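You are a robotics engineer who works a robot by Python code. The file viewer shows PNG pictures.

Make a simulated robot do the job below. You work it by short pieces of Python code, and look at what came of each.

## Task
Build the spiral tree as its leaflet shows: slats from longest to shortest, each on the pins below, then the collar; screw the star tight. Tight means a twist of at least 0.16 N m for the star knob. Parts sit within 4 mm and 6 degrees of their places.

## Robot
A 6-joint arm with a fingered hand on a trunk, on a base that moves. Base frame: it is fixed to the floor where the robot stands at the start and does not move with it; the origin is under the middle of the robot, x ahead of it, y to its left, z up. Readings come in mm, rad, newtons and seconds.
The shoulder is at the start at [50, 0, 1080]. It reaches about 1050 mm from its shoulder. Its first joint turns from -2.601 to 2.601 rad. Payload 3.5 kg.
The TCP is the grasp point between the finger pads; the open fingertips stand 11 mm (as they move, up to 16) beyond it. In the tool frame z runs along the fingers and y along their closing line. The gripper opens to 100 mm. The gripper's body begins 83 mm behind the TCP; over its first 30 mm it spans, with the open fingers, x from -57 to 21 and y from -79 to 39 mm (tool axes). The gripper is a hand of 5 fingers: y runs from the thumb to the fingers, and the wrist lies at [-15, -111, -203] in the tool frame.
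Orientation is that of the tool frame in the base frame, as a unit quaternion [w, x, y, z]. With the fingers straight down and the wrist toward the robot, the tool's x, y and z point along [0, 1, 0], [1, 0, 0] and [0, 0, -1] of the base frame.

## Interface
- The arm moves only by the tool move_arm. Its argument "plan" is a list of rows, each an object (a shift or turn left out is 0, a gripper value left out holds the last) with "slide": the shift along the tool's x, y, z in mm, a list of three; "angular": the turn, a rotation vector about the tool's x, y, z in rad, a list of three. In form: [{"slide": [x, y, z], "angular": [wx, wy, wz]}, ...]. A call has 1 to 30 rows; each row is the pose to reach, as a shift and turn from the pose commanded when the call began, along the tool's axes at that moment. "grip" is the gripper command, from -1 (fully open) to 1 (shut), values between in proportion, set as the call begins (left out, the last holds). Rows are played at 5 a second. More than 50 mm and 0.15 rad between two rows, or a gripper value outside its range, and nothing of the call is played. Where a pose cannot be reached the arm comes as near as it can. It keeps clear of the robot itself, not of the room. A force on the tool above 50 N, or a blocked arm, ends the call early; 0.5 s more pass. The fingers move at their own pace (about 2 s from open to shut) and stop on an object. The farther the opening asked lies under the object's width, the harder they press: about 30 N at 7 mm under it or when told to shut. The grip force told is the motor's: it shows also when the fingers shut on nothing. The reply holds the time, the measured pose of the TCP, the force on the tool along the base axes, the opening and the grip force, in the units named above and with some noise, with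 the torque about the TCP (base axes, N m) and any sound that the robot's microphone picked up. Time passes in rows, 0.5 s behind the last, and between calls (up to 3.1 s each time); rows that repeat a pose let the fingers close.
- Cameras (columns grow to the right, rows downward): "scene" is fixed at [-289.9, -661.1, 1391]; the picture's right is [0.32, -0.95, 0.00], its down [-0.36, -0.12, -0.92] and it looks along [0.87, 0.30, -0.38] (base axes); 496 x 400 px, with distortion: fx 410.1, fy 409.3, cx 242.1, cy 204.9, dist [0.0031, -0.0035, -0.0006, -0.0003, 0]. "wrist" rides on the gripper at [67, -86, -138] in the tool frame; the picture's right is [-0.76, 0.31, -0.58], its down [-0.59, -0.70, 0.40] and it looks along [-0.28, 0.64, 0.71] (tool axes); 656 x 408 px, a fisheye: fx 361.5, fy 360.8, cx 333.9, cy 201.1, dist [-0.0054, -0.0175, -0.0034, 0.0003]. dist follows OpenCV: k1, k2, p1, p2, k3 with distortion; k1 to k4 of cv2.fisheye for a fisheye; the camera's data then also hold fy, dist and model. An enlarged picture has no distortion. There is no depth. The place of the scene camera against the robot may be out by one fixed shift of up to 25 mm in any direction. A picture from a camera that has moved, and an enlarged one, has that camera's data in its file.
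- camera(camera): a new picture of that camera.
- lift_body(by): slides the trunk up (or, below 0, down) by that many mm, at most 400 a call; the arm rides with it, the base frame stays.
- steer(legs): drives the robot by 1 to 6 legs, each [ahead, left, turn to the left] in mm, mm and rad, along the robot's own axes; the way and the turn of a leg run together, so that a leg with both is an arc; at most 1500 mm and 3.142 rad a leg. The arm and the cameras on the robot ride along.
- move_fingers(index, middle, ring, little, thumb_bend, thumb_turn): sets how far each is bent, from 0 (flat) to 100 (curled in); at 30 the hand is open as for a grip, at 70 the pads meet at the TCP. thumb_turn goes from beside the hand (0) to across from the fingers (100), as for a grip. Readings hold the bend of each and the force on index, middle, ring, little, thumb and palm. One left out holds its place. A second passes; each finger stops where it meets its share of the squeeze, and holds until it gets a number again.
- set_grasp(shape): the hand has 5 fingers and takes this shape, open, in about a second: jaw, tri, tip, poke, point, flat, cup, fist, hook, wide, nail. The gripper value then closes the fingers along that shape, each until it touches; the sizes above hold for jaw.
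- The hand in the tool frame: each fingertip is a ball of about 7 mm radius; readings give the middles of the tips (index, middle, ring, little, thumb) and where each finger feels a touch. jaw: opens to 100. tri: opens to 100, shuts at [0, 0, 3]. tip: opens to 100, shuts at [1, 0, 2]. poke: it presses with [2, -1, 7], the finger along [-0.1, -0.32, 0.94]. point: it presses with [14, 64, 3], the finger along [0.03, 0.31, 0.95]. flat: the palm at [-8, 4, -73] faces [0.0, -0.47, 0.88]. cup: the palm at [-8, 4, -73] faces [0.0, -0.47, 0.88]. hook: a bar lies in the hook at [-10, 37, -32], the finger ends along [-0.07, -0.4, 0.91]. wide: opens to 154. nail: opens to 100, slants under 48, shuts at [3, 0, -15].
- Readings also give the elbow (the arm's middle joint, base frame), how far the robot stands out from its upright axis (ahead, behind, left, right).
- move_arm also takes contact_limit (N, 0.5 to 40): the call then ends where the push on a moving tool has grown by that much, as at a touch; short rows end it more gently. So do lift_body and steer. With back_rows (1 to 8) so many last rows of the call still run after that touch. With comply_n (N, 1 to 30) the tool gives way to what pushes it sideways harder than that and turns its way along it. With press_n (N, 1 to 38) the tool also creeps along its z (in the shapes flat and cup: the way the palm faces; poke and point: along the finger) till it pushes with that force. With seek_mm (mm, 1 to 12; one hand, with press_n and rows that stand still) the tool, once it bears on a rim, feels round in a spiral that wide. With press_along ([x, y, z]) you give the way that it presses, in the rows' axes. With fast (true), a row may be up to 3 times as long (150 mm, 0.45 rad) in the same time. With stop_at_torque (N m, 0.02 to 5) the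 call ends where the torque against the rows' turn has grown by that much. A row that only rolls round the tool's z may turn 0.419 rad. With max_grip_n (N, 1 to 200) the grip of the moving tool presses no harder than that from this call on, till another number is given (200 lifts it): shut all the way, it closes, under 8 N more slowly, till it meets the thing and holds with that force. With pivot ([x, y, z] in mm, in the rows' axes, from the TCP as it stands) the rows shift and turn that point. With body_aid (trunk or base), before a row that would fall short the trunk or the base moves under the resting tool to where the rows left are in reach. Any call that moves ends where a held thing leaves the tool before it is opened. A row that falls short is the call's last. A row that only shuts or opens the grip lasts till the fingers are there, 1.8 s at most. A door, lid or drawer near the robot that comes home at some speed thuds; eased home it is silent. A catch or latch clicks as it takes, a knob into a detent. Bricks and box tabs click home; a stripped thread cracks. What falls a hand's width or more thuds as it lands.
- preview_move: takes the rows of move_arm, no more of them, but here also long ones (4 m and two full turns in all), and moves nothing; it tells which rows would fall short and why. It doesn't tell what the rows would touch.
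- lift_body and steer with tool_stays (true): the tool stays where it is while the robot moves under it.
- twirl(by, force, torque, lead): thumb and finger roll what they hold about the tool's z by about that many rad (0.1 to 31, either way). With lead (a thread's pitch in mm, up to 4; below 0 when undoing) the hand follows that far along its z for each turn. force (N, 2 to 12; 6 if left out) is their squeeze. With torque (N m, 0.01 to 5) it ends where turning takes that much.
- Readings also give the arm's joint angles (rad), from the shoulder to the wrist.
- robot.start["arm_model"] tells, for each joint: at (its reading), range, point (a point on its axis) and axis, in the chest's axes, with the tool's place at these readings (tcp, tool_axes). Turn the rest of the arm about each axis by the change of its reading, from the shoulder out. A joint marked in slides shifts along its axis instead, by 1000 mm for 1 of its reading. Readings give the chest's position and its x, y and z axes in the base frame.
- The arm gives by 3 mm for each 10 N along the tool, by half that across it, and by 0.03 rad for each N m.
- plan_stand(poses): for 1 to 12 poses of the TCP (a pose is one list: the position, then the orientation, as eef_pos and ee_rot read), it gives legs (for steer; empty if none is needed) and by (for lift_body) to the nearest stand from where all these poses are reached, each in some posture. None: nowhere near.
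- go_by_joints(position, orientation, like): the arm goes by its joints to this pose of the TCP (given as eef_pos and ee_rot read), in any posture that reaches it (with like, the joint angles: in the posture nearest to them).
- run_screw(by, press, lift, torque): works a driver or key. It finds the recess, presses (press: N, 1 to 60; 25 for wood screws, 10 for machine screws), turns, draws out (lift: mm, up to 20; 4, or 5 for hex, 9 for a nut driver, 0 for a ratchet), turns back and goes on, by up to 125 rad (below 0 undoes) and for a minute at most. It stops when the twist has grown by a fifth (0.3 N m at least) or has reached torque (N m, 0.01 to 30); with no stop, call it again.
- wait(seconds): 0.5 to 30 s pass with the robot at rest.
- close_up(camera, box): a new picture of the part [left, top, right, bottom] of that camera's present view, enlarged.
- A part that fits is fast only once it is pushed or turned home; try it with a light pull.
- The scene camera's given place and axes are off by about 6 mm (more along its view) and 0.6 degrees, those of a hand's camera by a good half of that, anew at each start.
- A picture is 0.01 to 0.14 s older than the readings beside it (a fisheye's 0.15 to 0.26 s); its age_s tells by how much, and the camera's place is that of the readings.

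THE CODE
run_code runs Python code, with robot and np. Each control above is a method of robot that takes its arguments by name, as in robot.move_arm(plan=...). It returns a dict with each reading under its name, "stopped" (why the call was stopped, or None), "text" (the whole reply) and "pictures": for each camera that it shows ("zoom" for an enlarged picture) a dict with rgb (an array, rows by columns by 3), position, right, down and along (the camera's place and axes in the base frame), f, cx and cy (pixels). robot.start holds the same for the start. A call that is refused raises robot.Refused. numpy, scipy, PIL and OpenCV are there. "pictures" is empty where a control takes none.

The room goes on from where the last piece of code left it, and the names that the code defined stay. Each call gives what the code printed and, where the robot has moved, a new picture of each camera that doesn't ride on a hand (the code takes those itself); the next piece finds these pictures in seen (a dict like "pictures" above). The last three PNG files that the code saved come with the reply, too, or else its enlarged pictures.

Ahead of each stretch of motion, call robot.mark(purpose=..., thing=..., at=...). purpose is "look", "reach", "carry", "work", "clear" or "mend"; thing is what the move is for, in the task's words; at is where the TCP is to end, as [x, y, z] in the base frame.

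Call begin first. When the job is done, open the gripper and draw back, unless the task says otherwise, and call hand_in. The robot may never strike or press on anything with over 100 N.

Request:
begin()

```text
The code runs in /workdir/runs/start0.
clock: 0.0
eef_pos: [572.2, 204.5, 1120.6]
ee_rot: [0.001, 0.708, 0.706, -0.001]
ft_force: [-0.6, -0.5, -0.4]
ft_torque: [0.02, 0.01, 0.02]
width: 99.7
grip_force: 0.1
shape: jaw
bend: [30.0, 30.0, 30.0, 30.0, 30.0, 98.0]
finger forces: [0.0, 0.0, 0.0, 0.0, 0.0, 0.0]
fingertips: [[5.9, 55.1, 0.1], [-10.8, 56.2, 4.4], [-27.5, 56.7, 0.2], [-42.6, 53.0, -20.7], [-0.2, -58.2, 2.6]]
joint angles: [-0.431, 2.068, 0.0, 0.033, -0.257, -1.471, 0.379]
elbow: [375.3, 152.0, 1278.2]
trunk travel left (down, up): [-575.0, 135.0]
robot x, y, heading: [-3.6, 1.5, -0.001]
stands out: [642.0, 310.0, 310.0, 310.0]
chest position: [0.1, 0.4, 1079.6]
chest axes: [[1.0, 0.0, -0.0004], [0.0, 1.0, -0.0011], [0.0004, 0.0011, 1.0]]
at 0 s; pictures: scene
```

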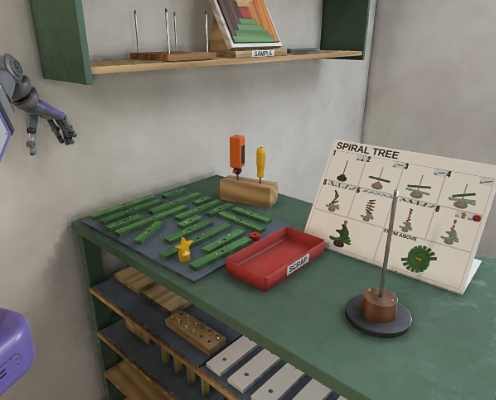

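```python
from PIL import Image
import json
print({k:(v if k not in('pictures','text') else None) for k,v in robot.start.items()})
def sv(p,name):
    Image.fromarray(np.asarray(p['rgb']).astype('uint8')).save(name)
r=robot.close_up(camera='scene',box=[300,130,496,300]); z1=r['pictures']['zoom']; sv(z1,'a.png')
print({k:v for k,v in z1.items() if k!='rgb'}, z1['rgb'].shape)
r=robot.close_up(camera='scene',box=[80,170,290,290]); z2=r['pictures']['zoom']; sv(z2,'b.png')
r=robot.camera(camera='wrist'); w=r['pictures']['wrist']; sv(w,'c.png')
print({k:v for k,v in w.items() if k!='rgb'})
```

```text
{'stopped': None, 'text': None, 'clock': 0.0, 'eef_pos': [572.2, 204.5, 1120.6], 'ee_rot': [0.001, 0.708, 0.706, -0.001], 'ft_force': [-0.6, -0.5, -0.4], 'ft_torque': [0.02, 0.01, 0.02], 'width': 99.7, 'grip_force': 0.1, 'shape': 'jaw', 'bend': [30.0, 30.0, 30.0, 30.0, 30.0, 98.0], 'finger forces': [0.0, 0.0, 0.0, 0.0, 0.0, 0.0], 'fingertips': [[5.9, 55.1, 0.1], [-10.8, 56.2, 4.4], [-27.5, 56.7, 0.2], [-42.6, 53.0, -20.7], [-0.2, -58.2, 2.6]], 'joint angles': [-0.431, 2.068, 0.0, 0.033, -0.257, -1.471, 0.379], 'elbow': [375.3, 152.0, 1278.2], 'trunk travel left (down, up)': [-575.0, 135.0], 'robot x, y, heading': [-3.6, 1.5, -0.001], 'stands out': [642.0, 310.0, 310.0, 310.0], 'chest position': [0.1, 0.4, 1079.6], 'chest axes': [[1.0, 0.0, -0.0004], [0.0, 1.0, -0.0011], [0.0004, 0.0011, 1.0]], 'pictures': None, 'arm_model': {'at': [-0.43145, 2.06822, 0.0, 0.03299, -0.25569, -1.47114, 0.37839], 'range': [[-2.56563, 2.56563], [0.66323, 2.40855], [0.0, 0.0], [0.0, 0.33161], [-2.86234, 2.86234], [-2.00713, 2.00713], [-3.00197, 3.00197]], 'point': [[49.6, -1.1, -129.7], [49.5, -1.2, 0.3], [336.8, 130.9, 172.4], [379.1, 150.3, 197.7], [379.1, 150.3, 197.7], [458.9, 187.0, 245.4], [498.0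, 187.1, 193.6]], 'axis': [[0.0004, 0.0011, -1.0], [0.4182, -0.9084, -0.0008], [0.0, 0.0, 0.0], [0.7981, 0.367, 0.4779], [0.7981, 0.367, 0.4779], [0.2948, -0.9295, 0.2214], [0.6023, 0.0009, -0.7983]], 'slides': [False, False, False, True, False, False, False], 'tcp': [570.2, 202.2, 42.6], 'tool_axes': [[0.0001, 1.0, 0.0012], [1.0, -0.0001, 0.0006], [0.0006, 0.0012, -1.0]]}}
{'position': array([-289.9, -661.1, 1391. ]), 'right': array([ 0.3246, -0.9459,  0.    ]), 'down': array([-0.3603, -0.1236, -0.9246]), 'along': array([ 0.8745,  0.3001, -0.3809]), 'f': 949.2, 'cx': -102.4, 'cy': 173.4, 'age_s': 0.022} (394, 496, 3)
{'position': array([ 485.4,  271.9, 1258.9]), 'right': array([ 0.3076, -0.7564,  0.5773]), 'down': array([-0.7032, -0.5895, -0.3976]), 'along': array([ 0.6411, -0.2837, -0.7132]), 'f': 361.5, 'cx': 333.9, 'cy': 201.1, 'fy': 360.8, 'dist': array([-0.0054, -0.0175, -0.0034,  0.0003]), 'model': 'fisheye', 'age_s': 0.212}
at 0 s; pictures: a.png, b.png, c.png
```

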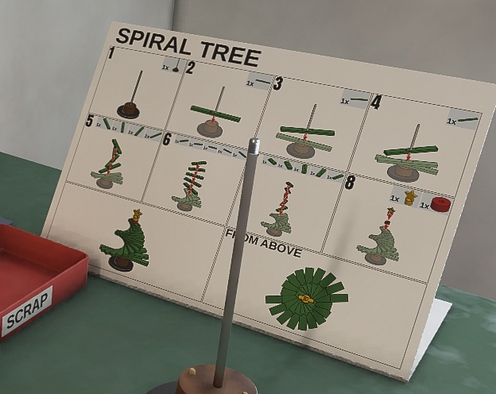

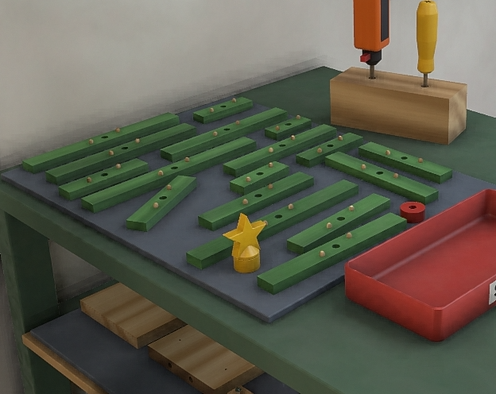

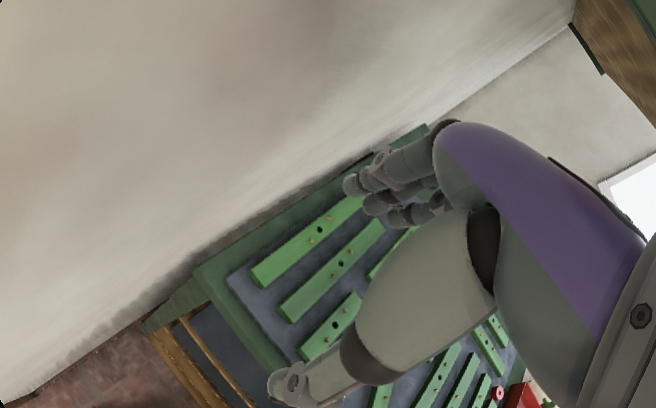

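```python
def cu(box,name=None,cam='scene',up=2):
    p=robot.close_up(camera=cam,box=box)['pictures']['zoom']
    if name:
        im=Image.fromarray(np.asarray(p['rgb']).astype('uint8'))
        im=im.resize((im.width*up,im.height*up),Image.LANCZOS); im.save(name)
    return p
p=cu([320,140,403,225],'a.png');p=cu([395,150,496,255],'b.png');p=cu([385,225,468,290],'c.png')
```

```text
at 0 s; pictures: a.png, b.png, c.png
```

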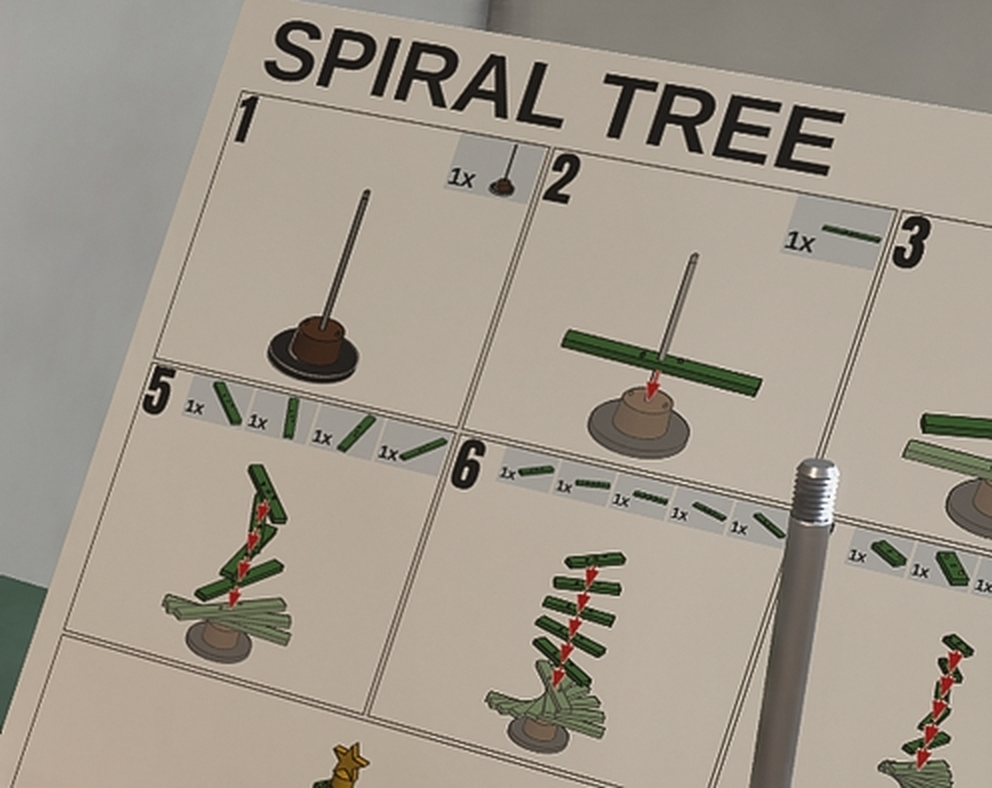

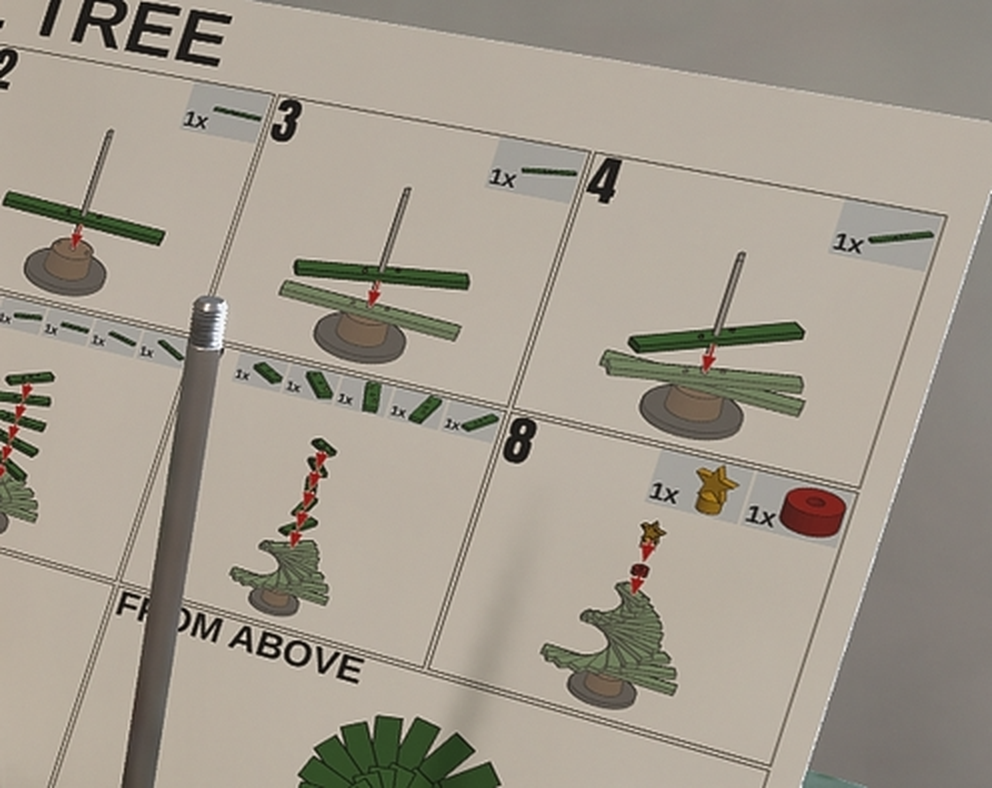

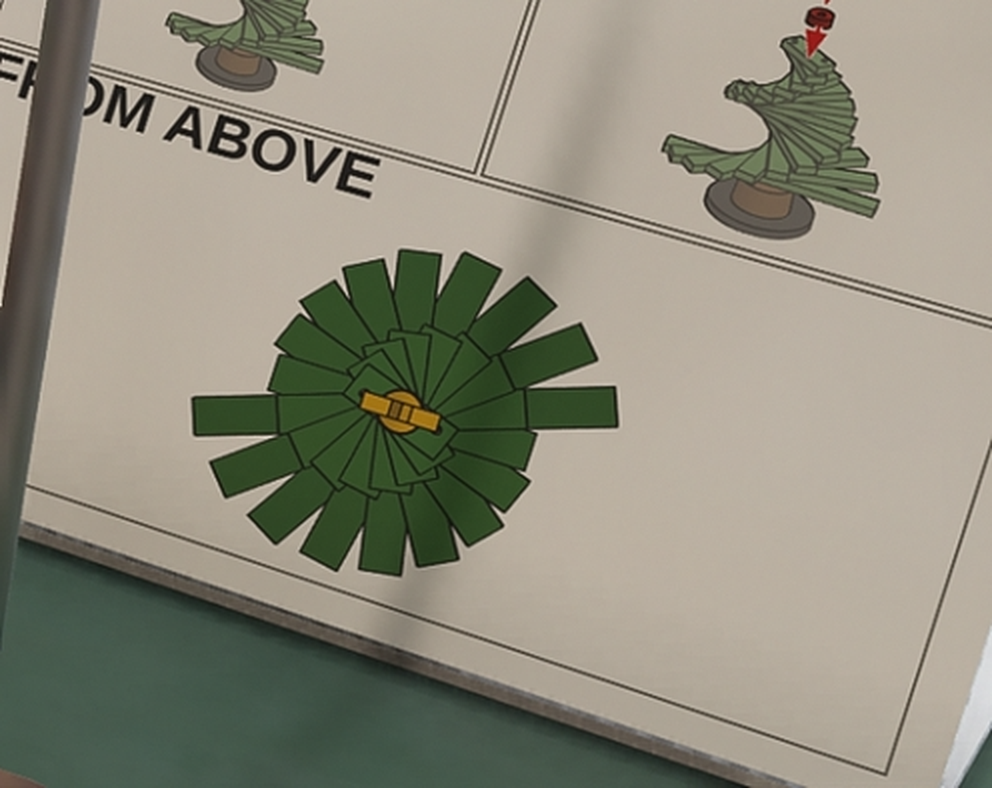

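```python
pa=cu([85,180,185,260],'a.png');pb=cu([160,180,275,272],'b.png');pc=cu([338,275,421,342],'c.png')
```

```text
at 0 s; pictures: a.png, b.png, c.png
```

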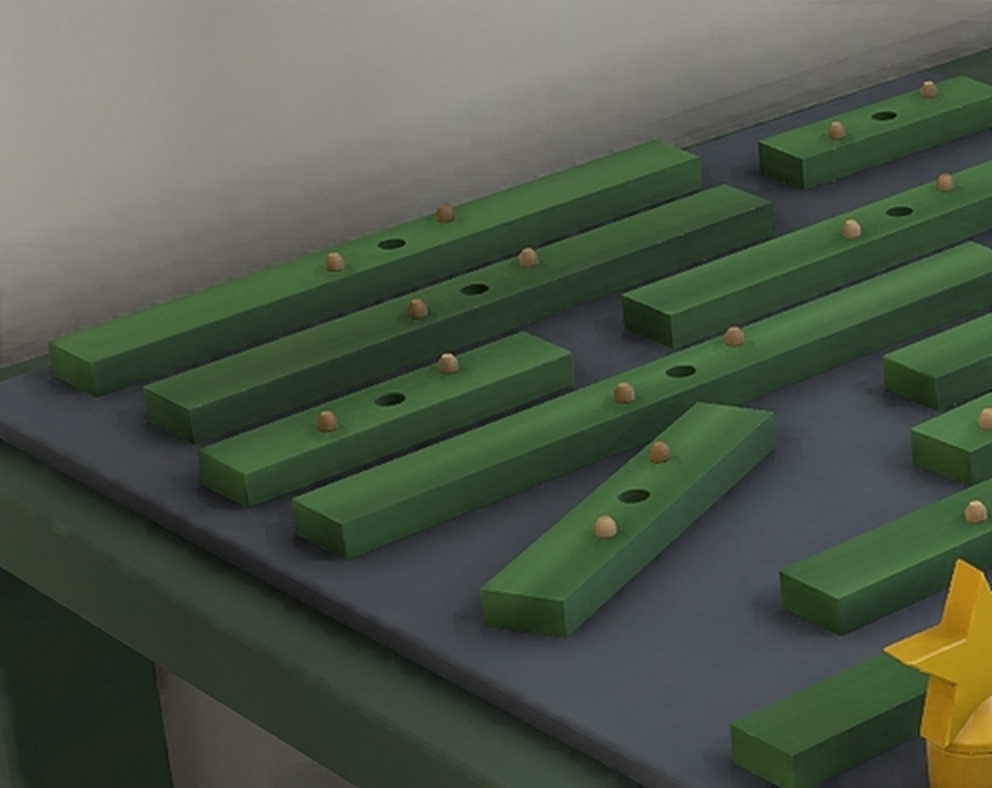

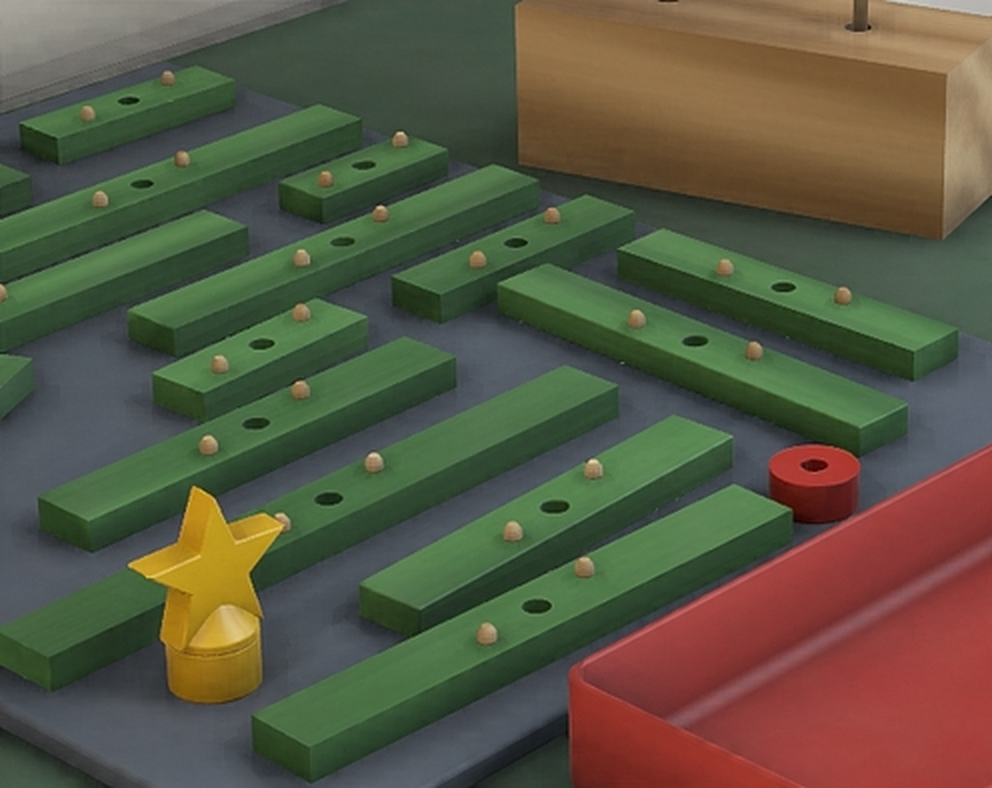

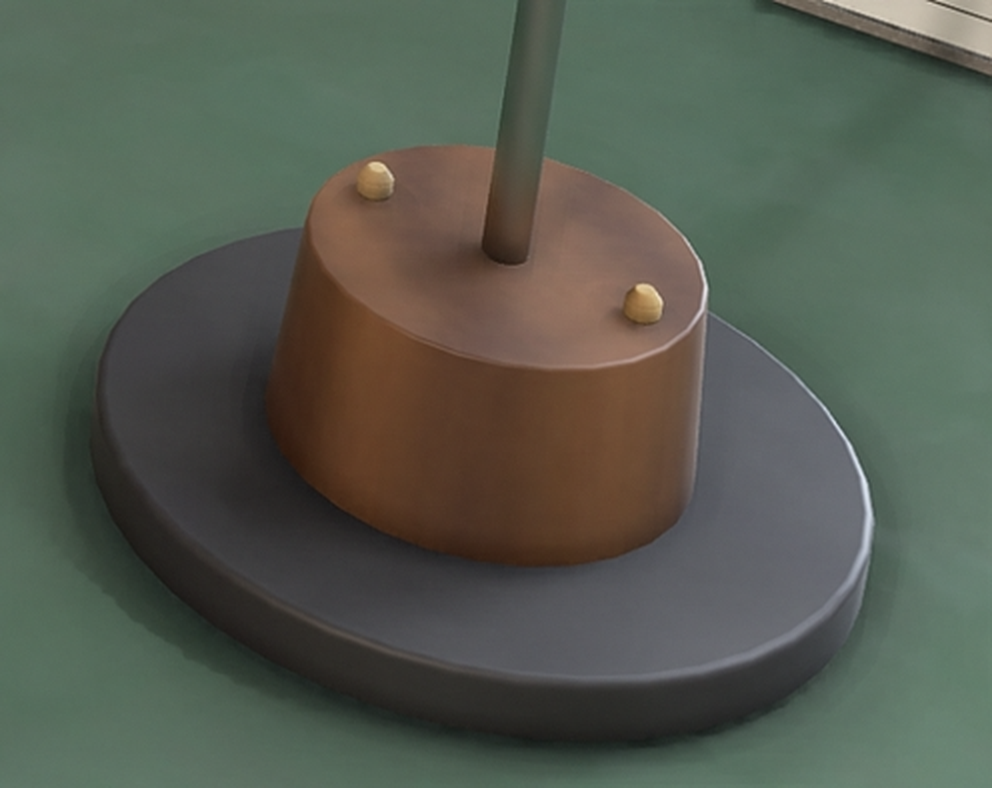

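```python
import cv2
from scipy.spatial.transform import Rotation as Rot
from scipy.optimize import least_squares
np.set_printoptions(precision=2,suppress=True,linewidth=150)
def ray(p,u,v,up=1):
    u=(u+0.5)/up-0.5; v=(v+0.5)/up-0.5
    x=(u-p['cx'])/p['f']; y=(v-p['cy'])/p.get('fy',p['f'])
    if p.get('model')=='fisheye':
        q=cv2.fisheye.undistortPoints(np.array([[[x,y]]],float),np.eye(3),np.array(p['dist'],float))[0,0]; x,y=q
    d=x*np.array(p['right'])+y*np.array(p['down'])+np.array(p['along'])
    return np.array(p['position'],float),d/np.linalg.norm(d)
def onz(p,u,v,z,up=1):
    o,d=ray(p,u,v,up); return o+d*(z-o[2])/d[2]
def tri(rays):
    A=np.zeros((3,3));b=np.zeros(3)
    for o,d in rays:
        M=np.eye(3)-np.outer(d,d);A+=M;b+=M@o
    X=np.linalg.solve(A,b)
    return X,[np.linalg.norm(np.cross(X-o,d)) for o,d in rays]
pw0=cu([230,170,420,370],'a.png',cam='wrist')
print({k:v for k,v in pw0.items() if k!='rgb'},pw0['rgb'].shape)
pw0b=cu([380,290,560,408],'b.png',cam='wrist')
print({k:v for k,v in pa.items() if k!='rgb'})
pt=cu([360,180,440,245],'c.png')
```

```text
{'position': array([ 485.4,  271.9, 1258.9]), 'right': array([ 0.31, -0.76,  0.58]), 'down': array([-0.7 , -0.59, -0.4 ]), 'along': array([ 0.64, -0.28, -0.71]), 'f': 1071.0, 'cx': 358.9, 'cy': 95.0, 'age_s': 0.212} (656, 656, 3)
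{'position': array([-289.9, -661.1, 1391. ]), 'right': array([ 0.32, -0.95,  0.  ]), 'down': array([-0.36, -0.12, -0.92]), 'along': array([ 0.87,  0.3 , -0.38]), 'f': 2016.0, 'cx': 774.1, 'cy': 122.5, 'age_s': 0.022}
at 0 s; pictures: a.png, b.png, c.png
```

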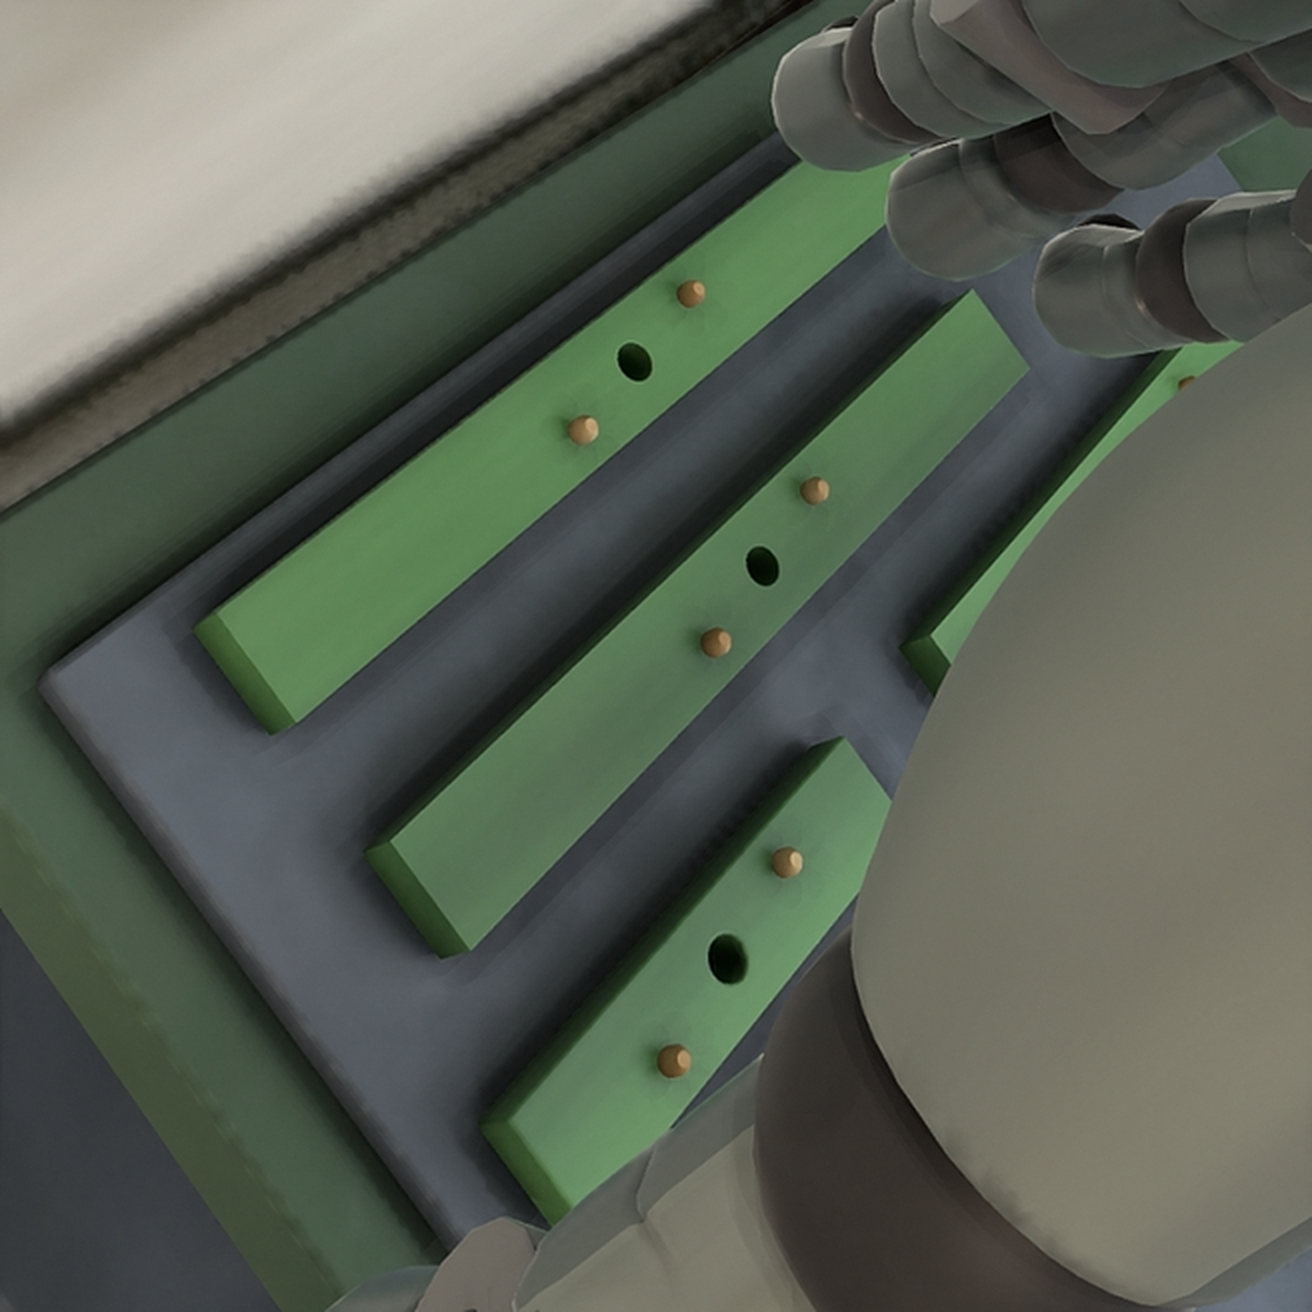

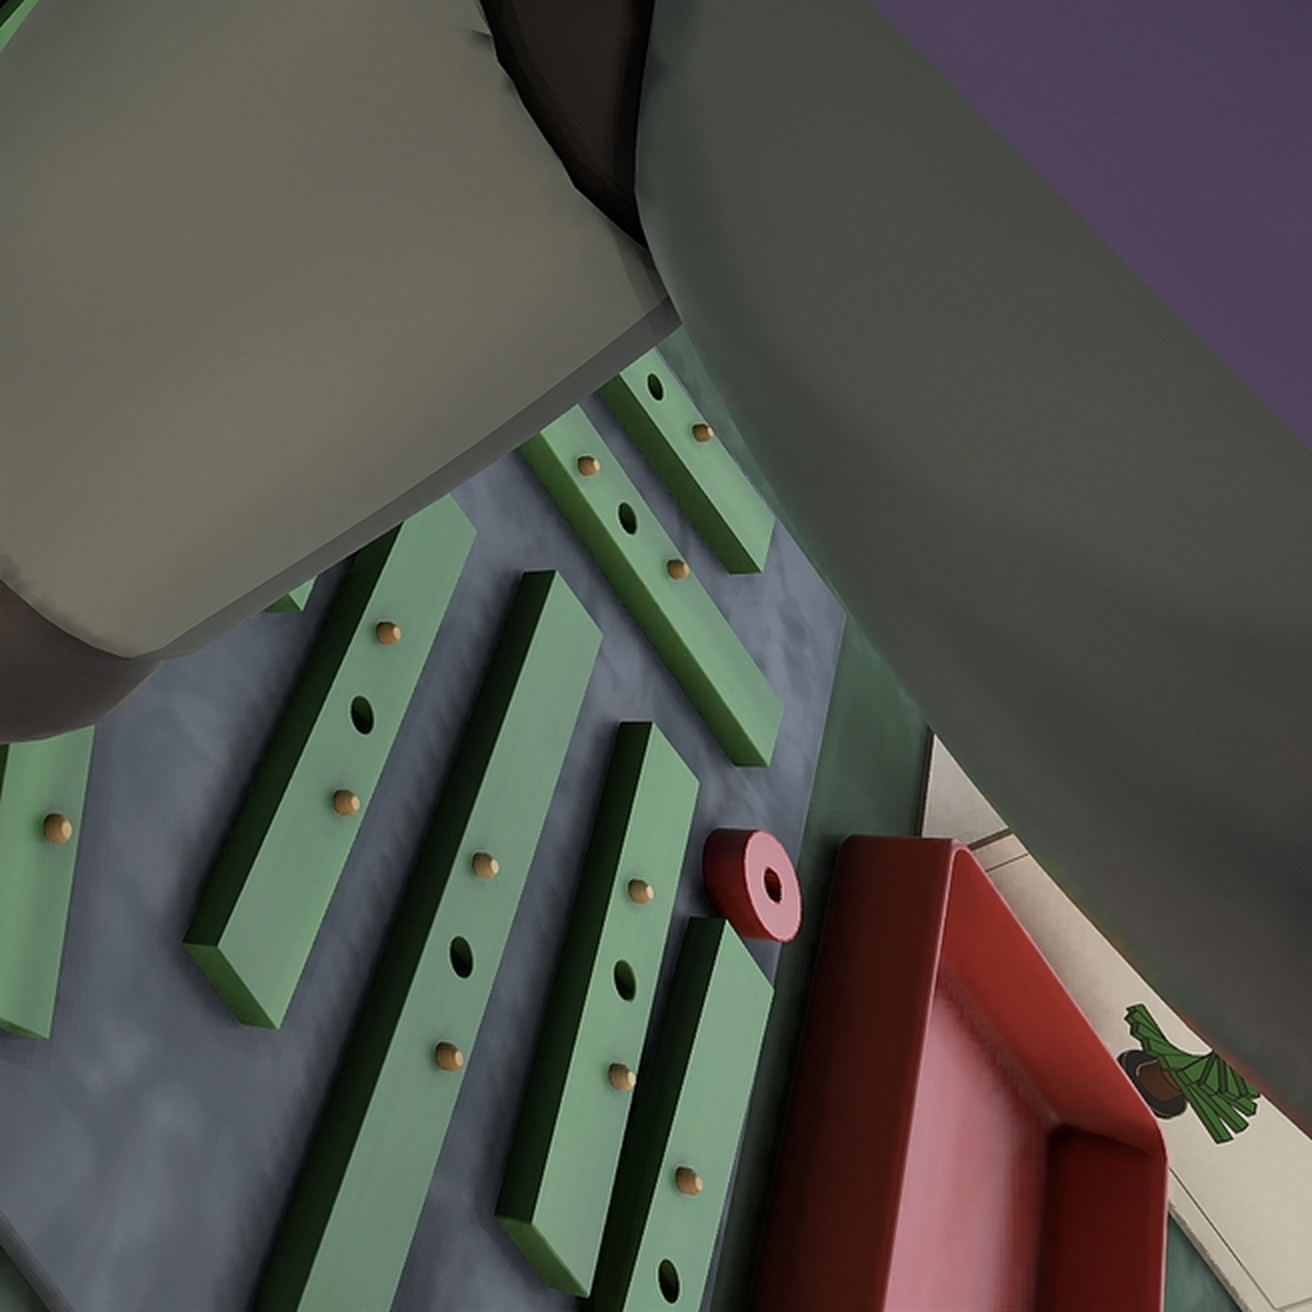

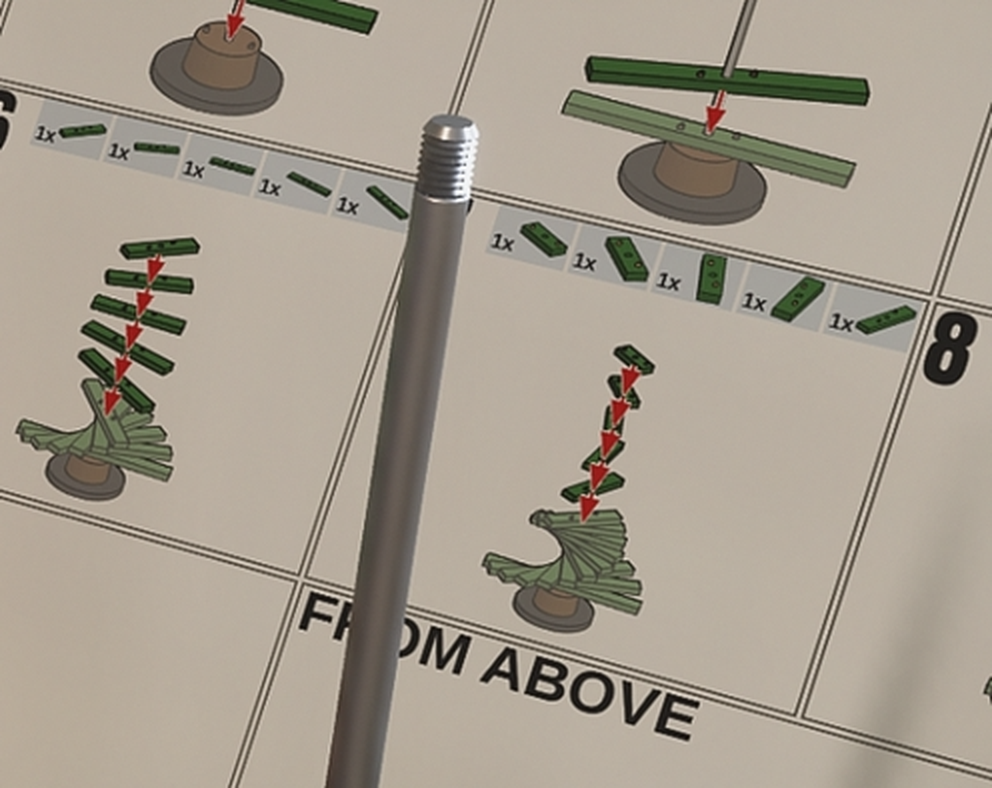

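```python
pairs={'A':((pa,391,244),(pw0,634,361)),'B':((pa,474,289),(pw0,762,566)),'C':((pa,389,399),(pw0,728,958)),
'L':((pb,256,423),(pw0b,362,714)),'M':((pb,328,498),(pw0b,461,956)),'N':((pb,555,506),(pw0b,625,980)),'O':((pb,536,606),(pw0b,668,1281)),
'P':((pb,694,341),(pw0b,627,518)),'Q':((pb,783,287),(pw0b,655,387)),'col':((pb,814,465),(pw0b,773,885))}
for k,v in pairs.items():
    print(k,*tri([ray(p,u,w_,2) for p,u,w_ in v]))
ph=cu([0,90,90,165],'a.png')
def proj(p,X,up=1):
    d=np.array(X,float)-p['position']; c=np.array([d@p['right'],d@p['down'],d@p['along']])
    if p.get('model')=='fisheye':
        q=cv2.fisheye.distortPoints((c[:2]/c[2]).reshape(1,1,2),np.eye(3),np.array(p['dist'],float))[0,0]
    else: q=c[:2]/c[2]
    return (np.array([q[0]*p['f']+p['cx'],q[1]*p.get('fy',p['f'])+p['cy']])+0.5)*up-0.5
def RQ(q): return Rot.from_quat([q[1],q[2],q[3],q[0]])
s=robot.start
for t in s['fingertips']:
    X=np.array(s['eef_pos'])+RQ(s['ee_rot']).apply(t); print(X,proj(ph,X,2))
```

```text
A [775.76 119.36 871.22] [np.float64(0.8491803352212454), np.float64(0.8491803352211524)]
B [749.    69.51 872.33] [np.float64(0.80636392772729), np.float64(0.8063639277272098)]
C [663.47  45.19 872.77] [np.float64(1.3928877231308194), np.float64(1.3928877231310046)]
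L [ 668.42 -171.9   876.09] [np.float64(0.28018654229077017), np.float64(0.28018654229074585)]
M [ 624.09 -218.8   876.93] [np.float64(0.22738602264445304), np.float64(0.22738602264425953)]
N [ 642.42 -290.26  877.6 ] [np.float64(0.7889014721301892), np.float64(0.788901472129991)]
O [ 577.25 -309.22  878.15] [np.float64(0.38740579106801615), np.float64(0.38740579106789813)]
P [ 780.  -290.   877.3] [np.float64(1.7549833546164688), np.float64(1.7549833546162183)]
Q [ 835.6  -305.34  877.72] [np.float64(2.0595854584518407), np.float64(2.0595854584514908)]
col [ 693.27 -361.49  880.6 ] [np.float64(1.591893024354919), np.float64(1.5918930243547595)]
[ 627.32  210.24 1120.48] [620.2  512.89]
[ 628.37  193.53 1116.23] [675.84 532.2 ]
[ 628.82  176.84 1120.48] [724.96 521.03]
[ 625.08  161.81 1141.42] [748.62 450.62]
[ 514.    204.46 1118.  ] [311.72 624.91]
at 0 s; pictures: a.png
```

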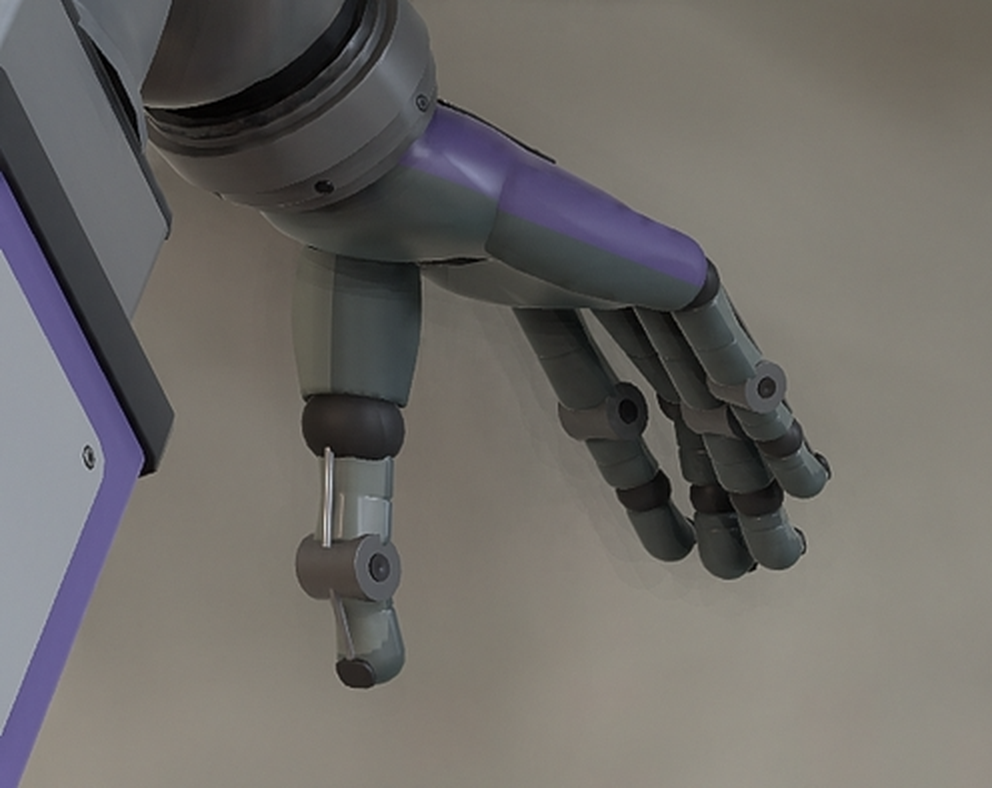

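```python
cor={'A':[(pa,50,341),(pa,94,361),(pa,700,156),(pa,657,140)],
'B':[(pa,145,386),(pa,190,408),(pa,772,202),(pa,729,184)],
'C':[(pa,199,449),(pa,245,473),(pa,572,351),(pa,526,332)],
'D':[(pa,294,498),(pa,343,522),(pb,248,228),(pb,208,211)],
'E':[(pa,482,590),(pa,565,600),(pa,773,412),(pa,697,403)],
'F':[(pb,20,123),(pb,57,136),(pb,235,79),(pb,197,66)],
'G':[(pa,623,294),(pa,671,314),(pb,361,118),(pb,322,104)],
'H':[(pb,279,183),(pb,321,198),(pb,448,147),None],
'I':[(pb,128,311),(pb,173,328),(pb,539,181),(pb,496,165)],
'J':[(pb,392,275),(pb,441,293),(pb,634,211),(pb,587,195)],
'K':[(pb,153,375),(pb,201,393),(pb,368,316),(pb,320,298)],
'L':[(pb,38,497),(pb,89,520),(pb,456,355),(pb,406,337)],
'M':[(pa,731,725),(pb,49,656),(pb,618,385),(pb,567,366)],
'N':[(pb,360,583),(pb,420,609),(pb,732,437),(pb,674,415)],
'O':[(pb,252,716),(pb,310,746),(pb,792,507),(pb,735,483)],
'P':[(pb,861,428),(pb,907,405),(pb,546,264),(pb,498,282)],
'Q':[(pb,914,350),(pb,958,329),(pb,664,229),(pb,618,248)]}
# corner order: (-L,+W),(-L,-W),(+L,-W),(+L,+W)
SG=[(-1,1),(-1,-1),(1,-1),(1,1)]
holes={'A':[(pa,391,244),(pw0,634,361)],'B':[(pa,474,289),(pw0,762,566)],'C':[(pa,389,399),(pw0,728,958)],'D':[(pa,681,371)],'E':[(pa,634,496)],
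'F':[(pa,884,115),(pb,129,100)],'G':[(pa,899,211),(pb,142,184)],'H':[(pb,364,165)],'I':[(pb,342,241)],'J':[(pb,516,242)],'K':[(pb,261,344)],
'L':[(pb,256,423),(pw0b,362,714)],'M':[(pb,328,498),(pw0b,461,956)],'N':[(pb,555,506),(pw0b,625,980)],'O':[(pb,536,606),(pw0b,668,1281)],
'P':[(pb,694,341),(pw0b,627,518)],'Q':[(pb,783,287),(pw0b,655,387)]}
obs=[] # (name, sx, sy, lower, pic,u,v)
for k in cor:
    for sg,c in zip(SG,cor[k]):
        if c: obs.append((k,sg[0],sg[1],0)+c)
    for c in holes[k]: obs.append((k,0,0,0)+c)
obs+=[('A',-1,1,0,pw0,219,611),('A',-1,-1,0,pw0,297,720),('A',-1,1,1,pw0,194,629),('A',-1,-1,1,pw0,272,735),
('B',-1,1,0,pw0,389,840),('B',-1,-1,0,pw0,471,950),('B',1,-1,0,pw0,1029,369),('B',1,1,0,pw0,975,290),('B',-1,1,1,pw0,365,852),('B',-1,-1,1,pw0,443,958),
('C',-1,1,0,pw0,510,1119),('C',1,1,0,pw0,844,737),('C',-1,1,1,pw0,482,1127),
('L',-1,1,0,pw0b,217,946),('L',-1,-1,0,pw0b,279,1028),('L',1,-1,0,pw0b,476,531),('L',-1,1,1,pw0b,184,942),
('M',1,1,0,pw0b,555,570),('M',1,-1,0,pw0b,603,634),('M',1,1,1,pw0b,524,573),
('N',1,1,0,pw0b,652,722),('N',1,-1,0,pw0b,699,781),('N',-1,1,0,pw0b,529,1222),('N',-1,1,1,pw0b,496,1216),('N',1,1,1,pw0b,621,723),
('O',1,1,0,pw0b,726,919),('O',1,-1,0,pw0b,773,989),('P',-1,1,0,pw0b,768,766),('P',-1,-1,0,pw0b,783,709),
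('A',-1,-1,1,pa,97,393),('B',-1,-1,1,pa,193,443),('C',-1,-1,1,pa,248,506),('D',-1,-1,1,pa,346,558),('E',-1,-1,1,pa,567,636),('O',-1,-1,1,pb,312,781),('L',-1,-1,1,pb,91,551)]
tipobs=[(0,670,535),(1,725,553),(2,775,545),(3,804,472),(4,374,655)]
def adj(p,c6):
    q=dict(p); B=np.array([p['right'],p['down'],p['along']]).T
    B2=B@Rot.from_rotvec(c6[3:]).as_matrix()
    q['position']=np.array(p['position'])+B@c6[:3]; q['right'],q['down'],q['along']=B2.T
    return q
def iss(p): return abs(p['position'][0]+289.9)<1
names=list(cor)
def unpack(x): return x[:6],x[6:12],x[12],x[13],x[14],{k:x[15+4*i:19+4*i] for i,k in enumerate(names)}
def res(x):
    cs,cw,zt,W,T,S=unpack(x); out=[]; cache={}
    for k,sx,sy,lo,p,u,v in obs:
        if id(p) not in cache: cache[id(p)]=adj(p,cs if iss(p) else cw)
        X,Y,th,L=S[k]; c,s_=np.cos(th),np.sin(th)
        P=[X+c*sx*L/2-s_*sy*W/2,Y+s_*sx*L/2+c*sy*W/2,zt-lo*T]
        out+=list((proj(cache[id(p)],P,2)-[u,v])/1.5)
    q=adj(ph,cs); s=robot.start
    for i,u,v in tipobs:
        out+=list((proj(q,np.array(s['eef_pos'])+RQ(s['ee_rot']).apply(s['fingertips'][i]),2)-[u,v])/8)
    out+=list(cs[:3]/14)+list(cs[3:]/0.008)+list(cw[:3]/2.5)+list(cw[3:]/0.005)
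    return np.array(out)
x0=[0]*12+[875,24,12]
for k in names:
    P=[onz(*c,875,2) for c in cor[k][:3]]; d=P[2]-P[1]; m=(P[0]+P[2])/2
    x0+=[m[0],m[1],np.arctan2(d[1],d[0]),np.linalg.norm(d)]
sol=least_squares(res,np.array(x0,float),x_scale='jac',loss='soft_l1')
cs,cw,zt,W,T,S=unpack(sol.x)
print(cs[:3],np.degrees(cs[3:]),cw[:3],np.degrees(cw[3:]),zt,W,T,np.std(sol.fun))
order=sorted(names,key=lambda k:-S[k][3])
for k in order: print(k,S[k][:2],round(np.degrees(S[k][2]),1),round(S[k][3],1))
```

```text
[ -4.73  -4.32 -10.9 ] [-0.03 -0.2   0.08] [-0.45  0.64  1.36] [-0.04 -0.23  0.13] 879.8702807504166 25.34372855835978 11.205525113948115 0.5719028155973589
D [703.75 -22.24] -22.5 261.5
M [ 620.95 -209.36] -22.2 250.3
A [765.69 125.35] -22.2 238.7
B [740.4   76.46] -22.2 226.9
G [847.15 -23.93] -22.2 214.7
O [ 575.59 -300.13] -24.7 202.7
I [ 817.95 -124.25] -22.5 189.7
P [ 775.62 -281.08] 65.5 178.4
L [ 664.2  -162.39] -22.2 166.2
N [ 639.56 -280.61] -19.8 153.3
Q [ 830.99 -296.59] 67.8 142.3
E [620.64 -54.94] 3.1 130.1
C [656.74  52.91] -22.2 117.6
J [ 839.15 -186.83] -22.4 105.4
F [929.83  25.6 ] -24.3 93.8
K [ 723.19 -136.11] -19.6 83.3
H [893.86 -98.9 ] -21.2 70.9
at 0 s; pictures: none, as the robot has not moved
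```

```python
A_=lambda p: adj(p,cs if iss(p) else cw)
print('mat corner top',onz(A_(pw0),52,669,zt-T,2), onz(A_(pw0),40,686,zt-T-5,2),onz(A_(pw0),40,686,zt-T-3,2))
# pins on slats relative to the slat axis
for k,p,pins in [('A',pw0,[(583,430),(691,293)]),('B',pw0,[(715,642),(815,490)]),('C',pw0,[(674,1060),(787,862)]),('L',pw0b,[(345,802),(387,633)]),('M',pw0b,[(448,1056),(484,865)])]:
    a,b=[onz(A_(p),u,v,zt+2,2) for u,v in pins]; d=b-a
    print(k,np.linalg.norm(d),np.degrees(np.arctan2(d[1],d[0])-S[k][2]),(a+b)/2-[S[k][0],S[k][1],0])
q=A_(pc)
# plate top rim, plate bottom rim, stump top rim, stump bottom rim
rimT=[(97,385),(130,305),(200,250),(280,229),(760,345),(830,415),(872,520),(830,620),(720,672),(590,685),(450,668),(300,620),(180,540),(115,460)]
rimB=[(92,455),(150,560),(280,655),(450,722),(600,740),(720,728),(830,665)]
stT=[(305,235),(325,185),(400,149),(470,146),(580,168),(670,220),(707,285),(680,343),(580,368),(470,355),(370,315)]
stB=[(268,410),(310,483),(420,545),(540,566),(640,550),(690,505)]
def fitb(ztab):
    def r(x):
        o=[]
        for pts,z,R in [(rimT,ztab+x[2],x[3]),(rimB,ztab,x[3]),(stT,ztab+x[4],x[5]),(stB,ztab+x[2],x[5])]:
            for u,v in pts: o.append(np.linalg.norm(onz(q,u,v,z,2)[:2]-x[:2])-R)
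        return o
    return least_squares(r,[500,-700,10,60,50,30])
for ztab in (862,865):
    f=fitb(ztab); print(f.x,np.std(f.fun))
    o,d=ray(A_(pt),450,122,2)
    X,e=tri([(o,d),(np.array([f.x[0],f.x[1],0.]),np.array([0,0,1.]))]); print('rod top',X,e)
    a,b=[onz(q,u,v,ztab+f.x[4]+1,2) for u,v in [(376,188),(643,310)]]; d=b-a; print(a,b,np.linalg.norm(d),np.degrees(np.arctan2(d[1],d[0])))
sc=robot.camera(camera='scene')['pictures']['scene']
full=cu([0,0,496,400],'a.png'); qf=A_(full)
print(full['rgb'].shape)
pstar=cu([165,225,215,270],'b.png'); pcol=cu([235,220,275,252],'c.png')
```

```text
mat corner top [638.33 201.81 868.66] [636.39 201.2  863.66] [635.62 201.56 865.66]
A 50.50751747694757 9.976668969450607 [ -0.18  -0.05 881.87]
B 50.584916191463485 9.816440197274133 [  0.04   0.27 881.87]
C 50.30559449179512 9.736300683666656 [  0.09   0.41 881.87]
L 50.188882909732364 9.96119149148343 [ -0.12   0.26 881.87]
M 50.14345190052973 9.996562723727742 [ -0.02   0.19 881.87]
[ 448.47 -694.63   10.06   64.97   48.92   33.64] 0.8678987127563884
rod top [ 448.47 -694.49 1140.64] [np.float64(0.14413385695576333), np.float64(0.1441338569557788)]
[ 459.99 -672.41  911.92] [ 437.45 -716.97  911.92] 49.942728299512346 -116.82696098757243
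[ 444.29 -694.44   10.01   64.6    48.65   33.46] 0.8630514819925472
rod top [ 444.3  -694.29 1142.08] [np.float64(0.14332882595841057), np.float64(0.14332882595838597)]
[ 455.74 -672.33  914.65] [ 433.33 -716.65  914.65] 49.66322467032897 -116.82696098757246
(394, 496, 3)
at 0 s; pictures: a.png, b.png, c.png
```

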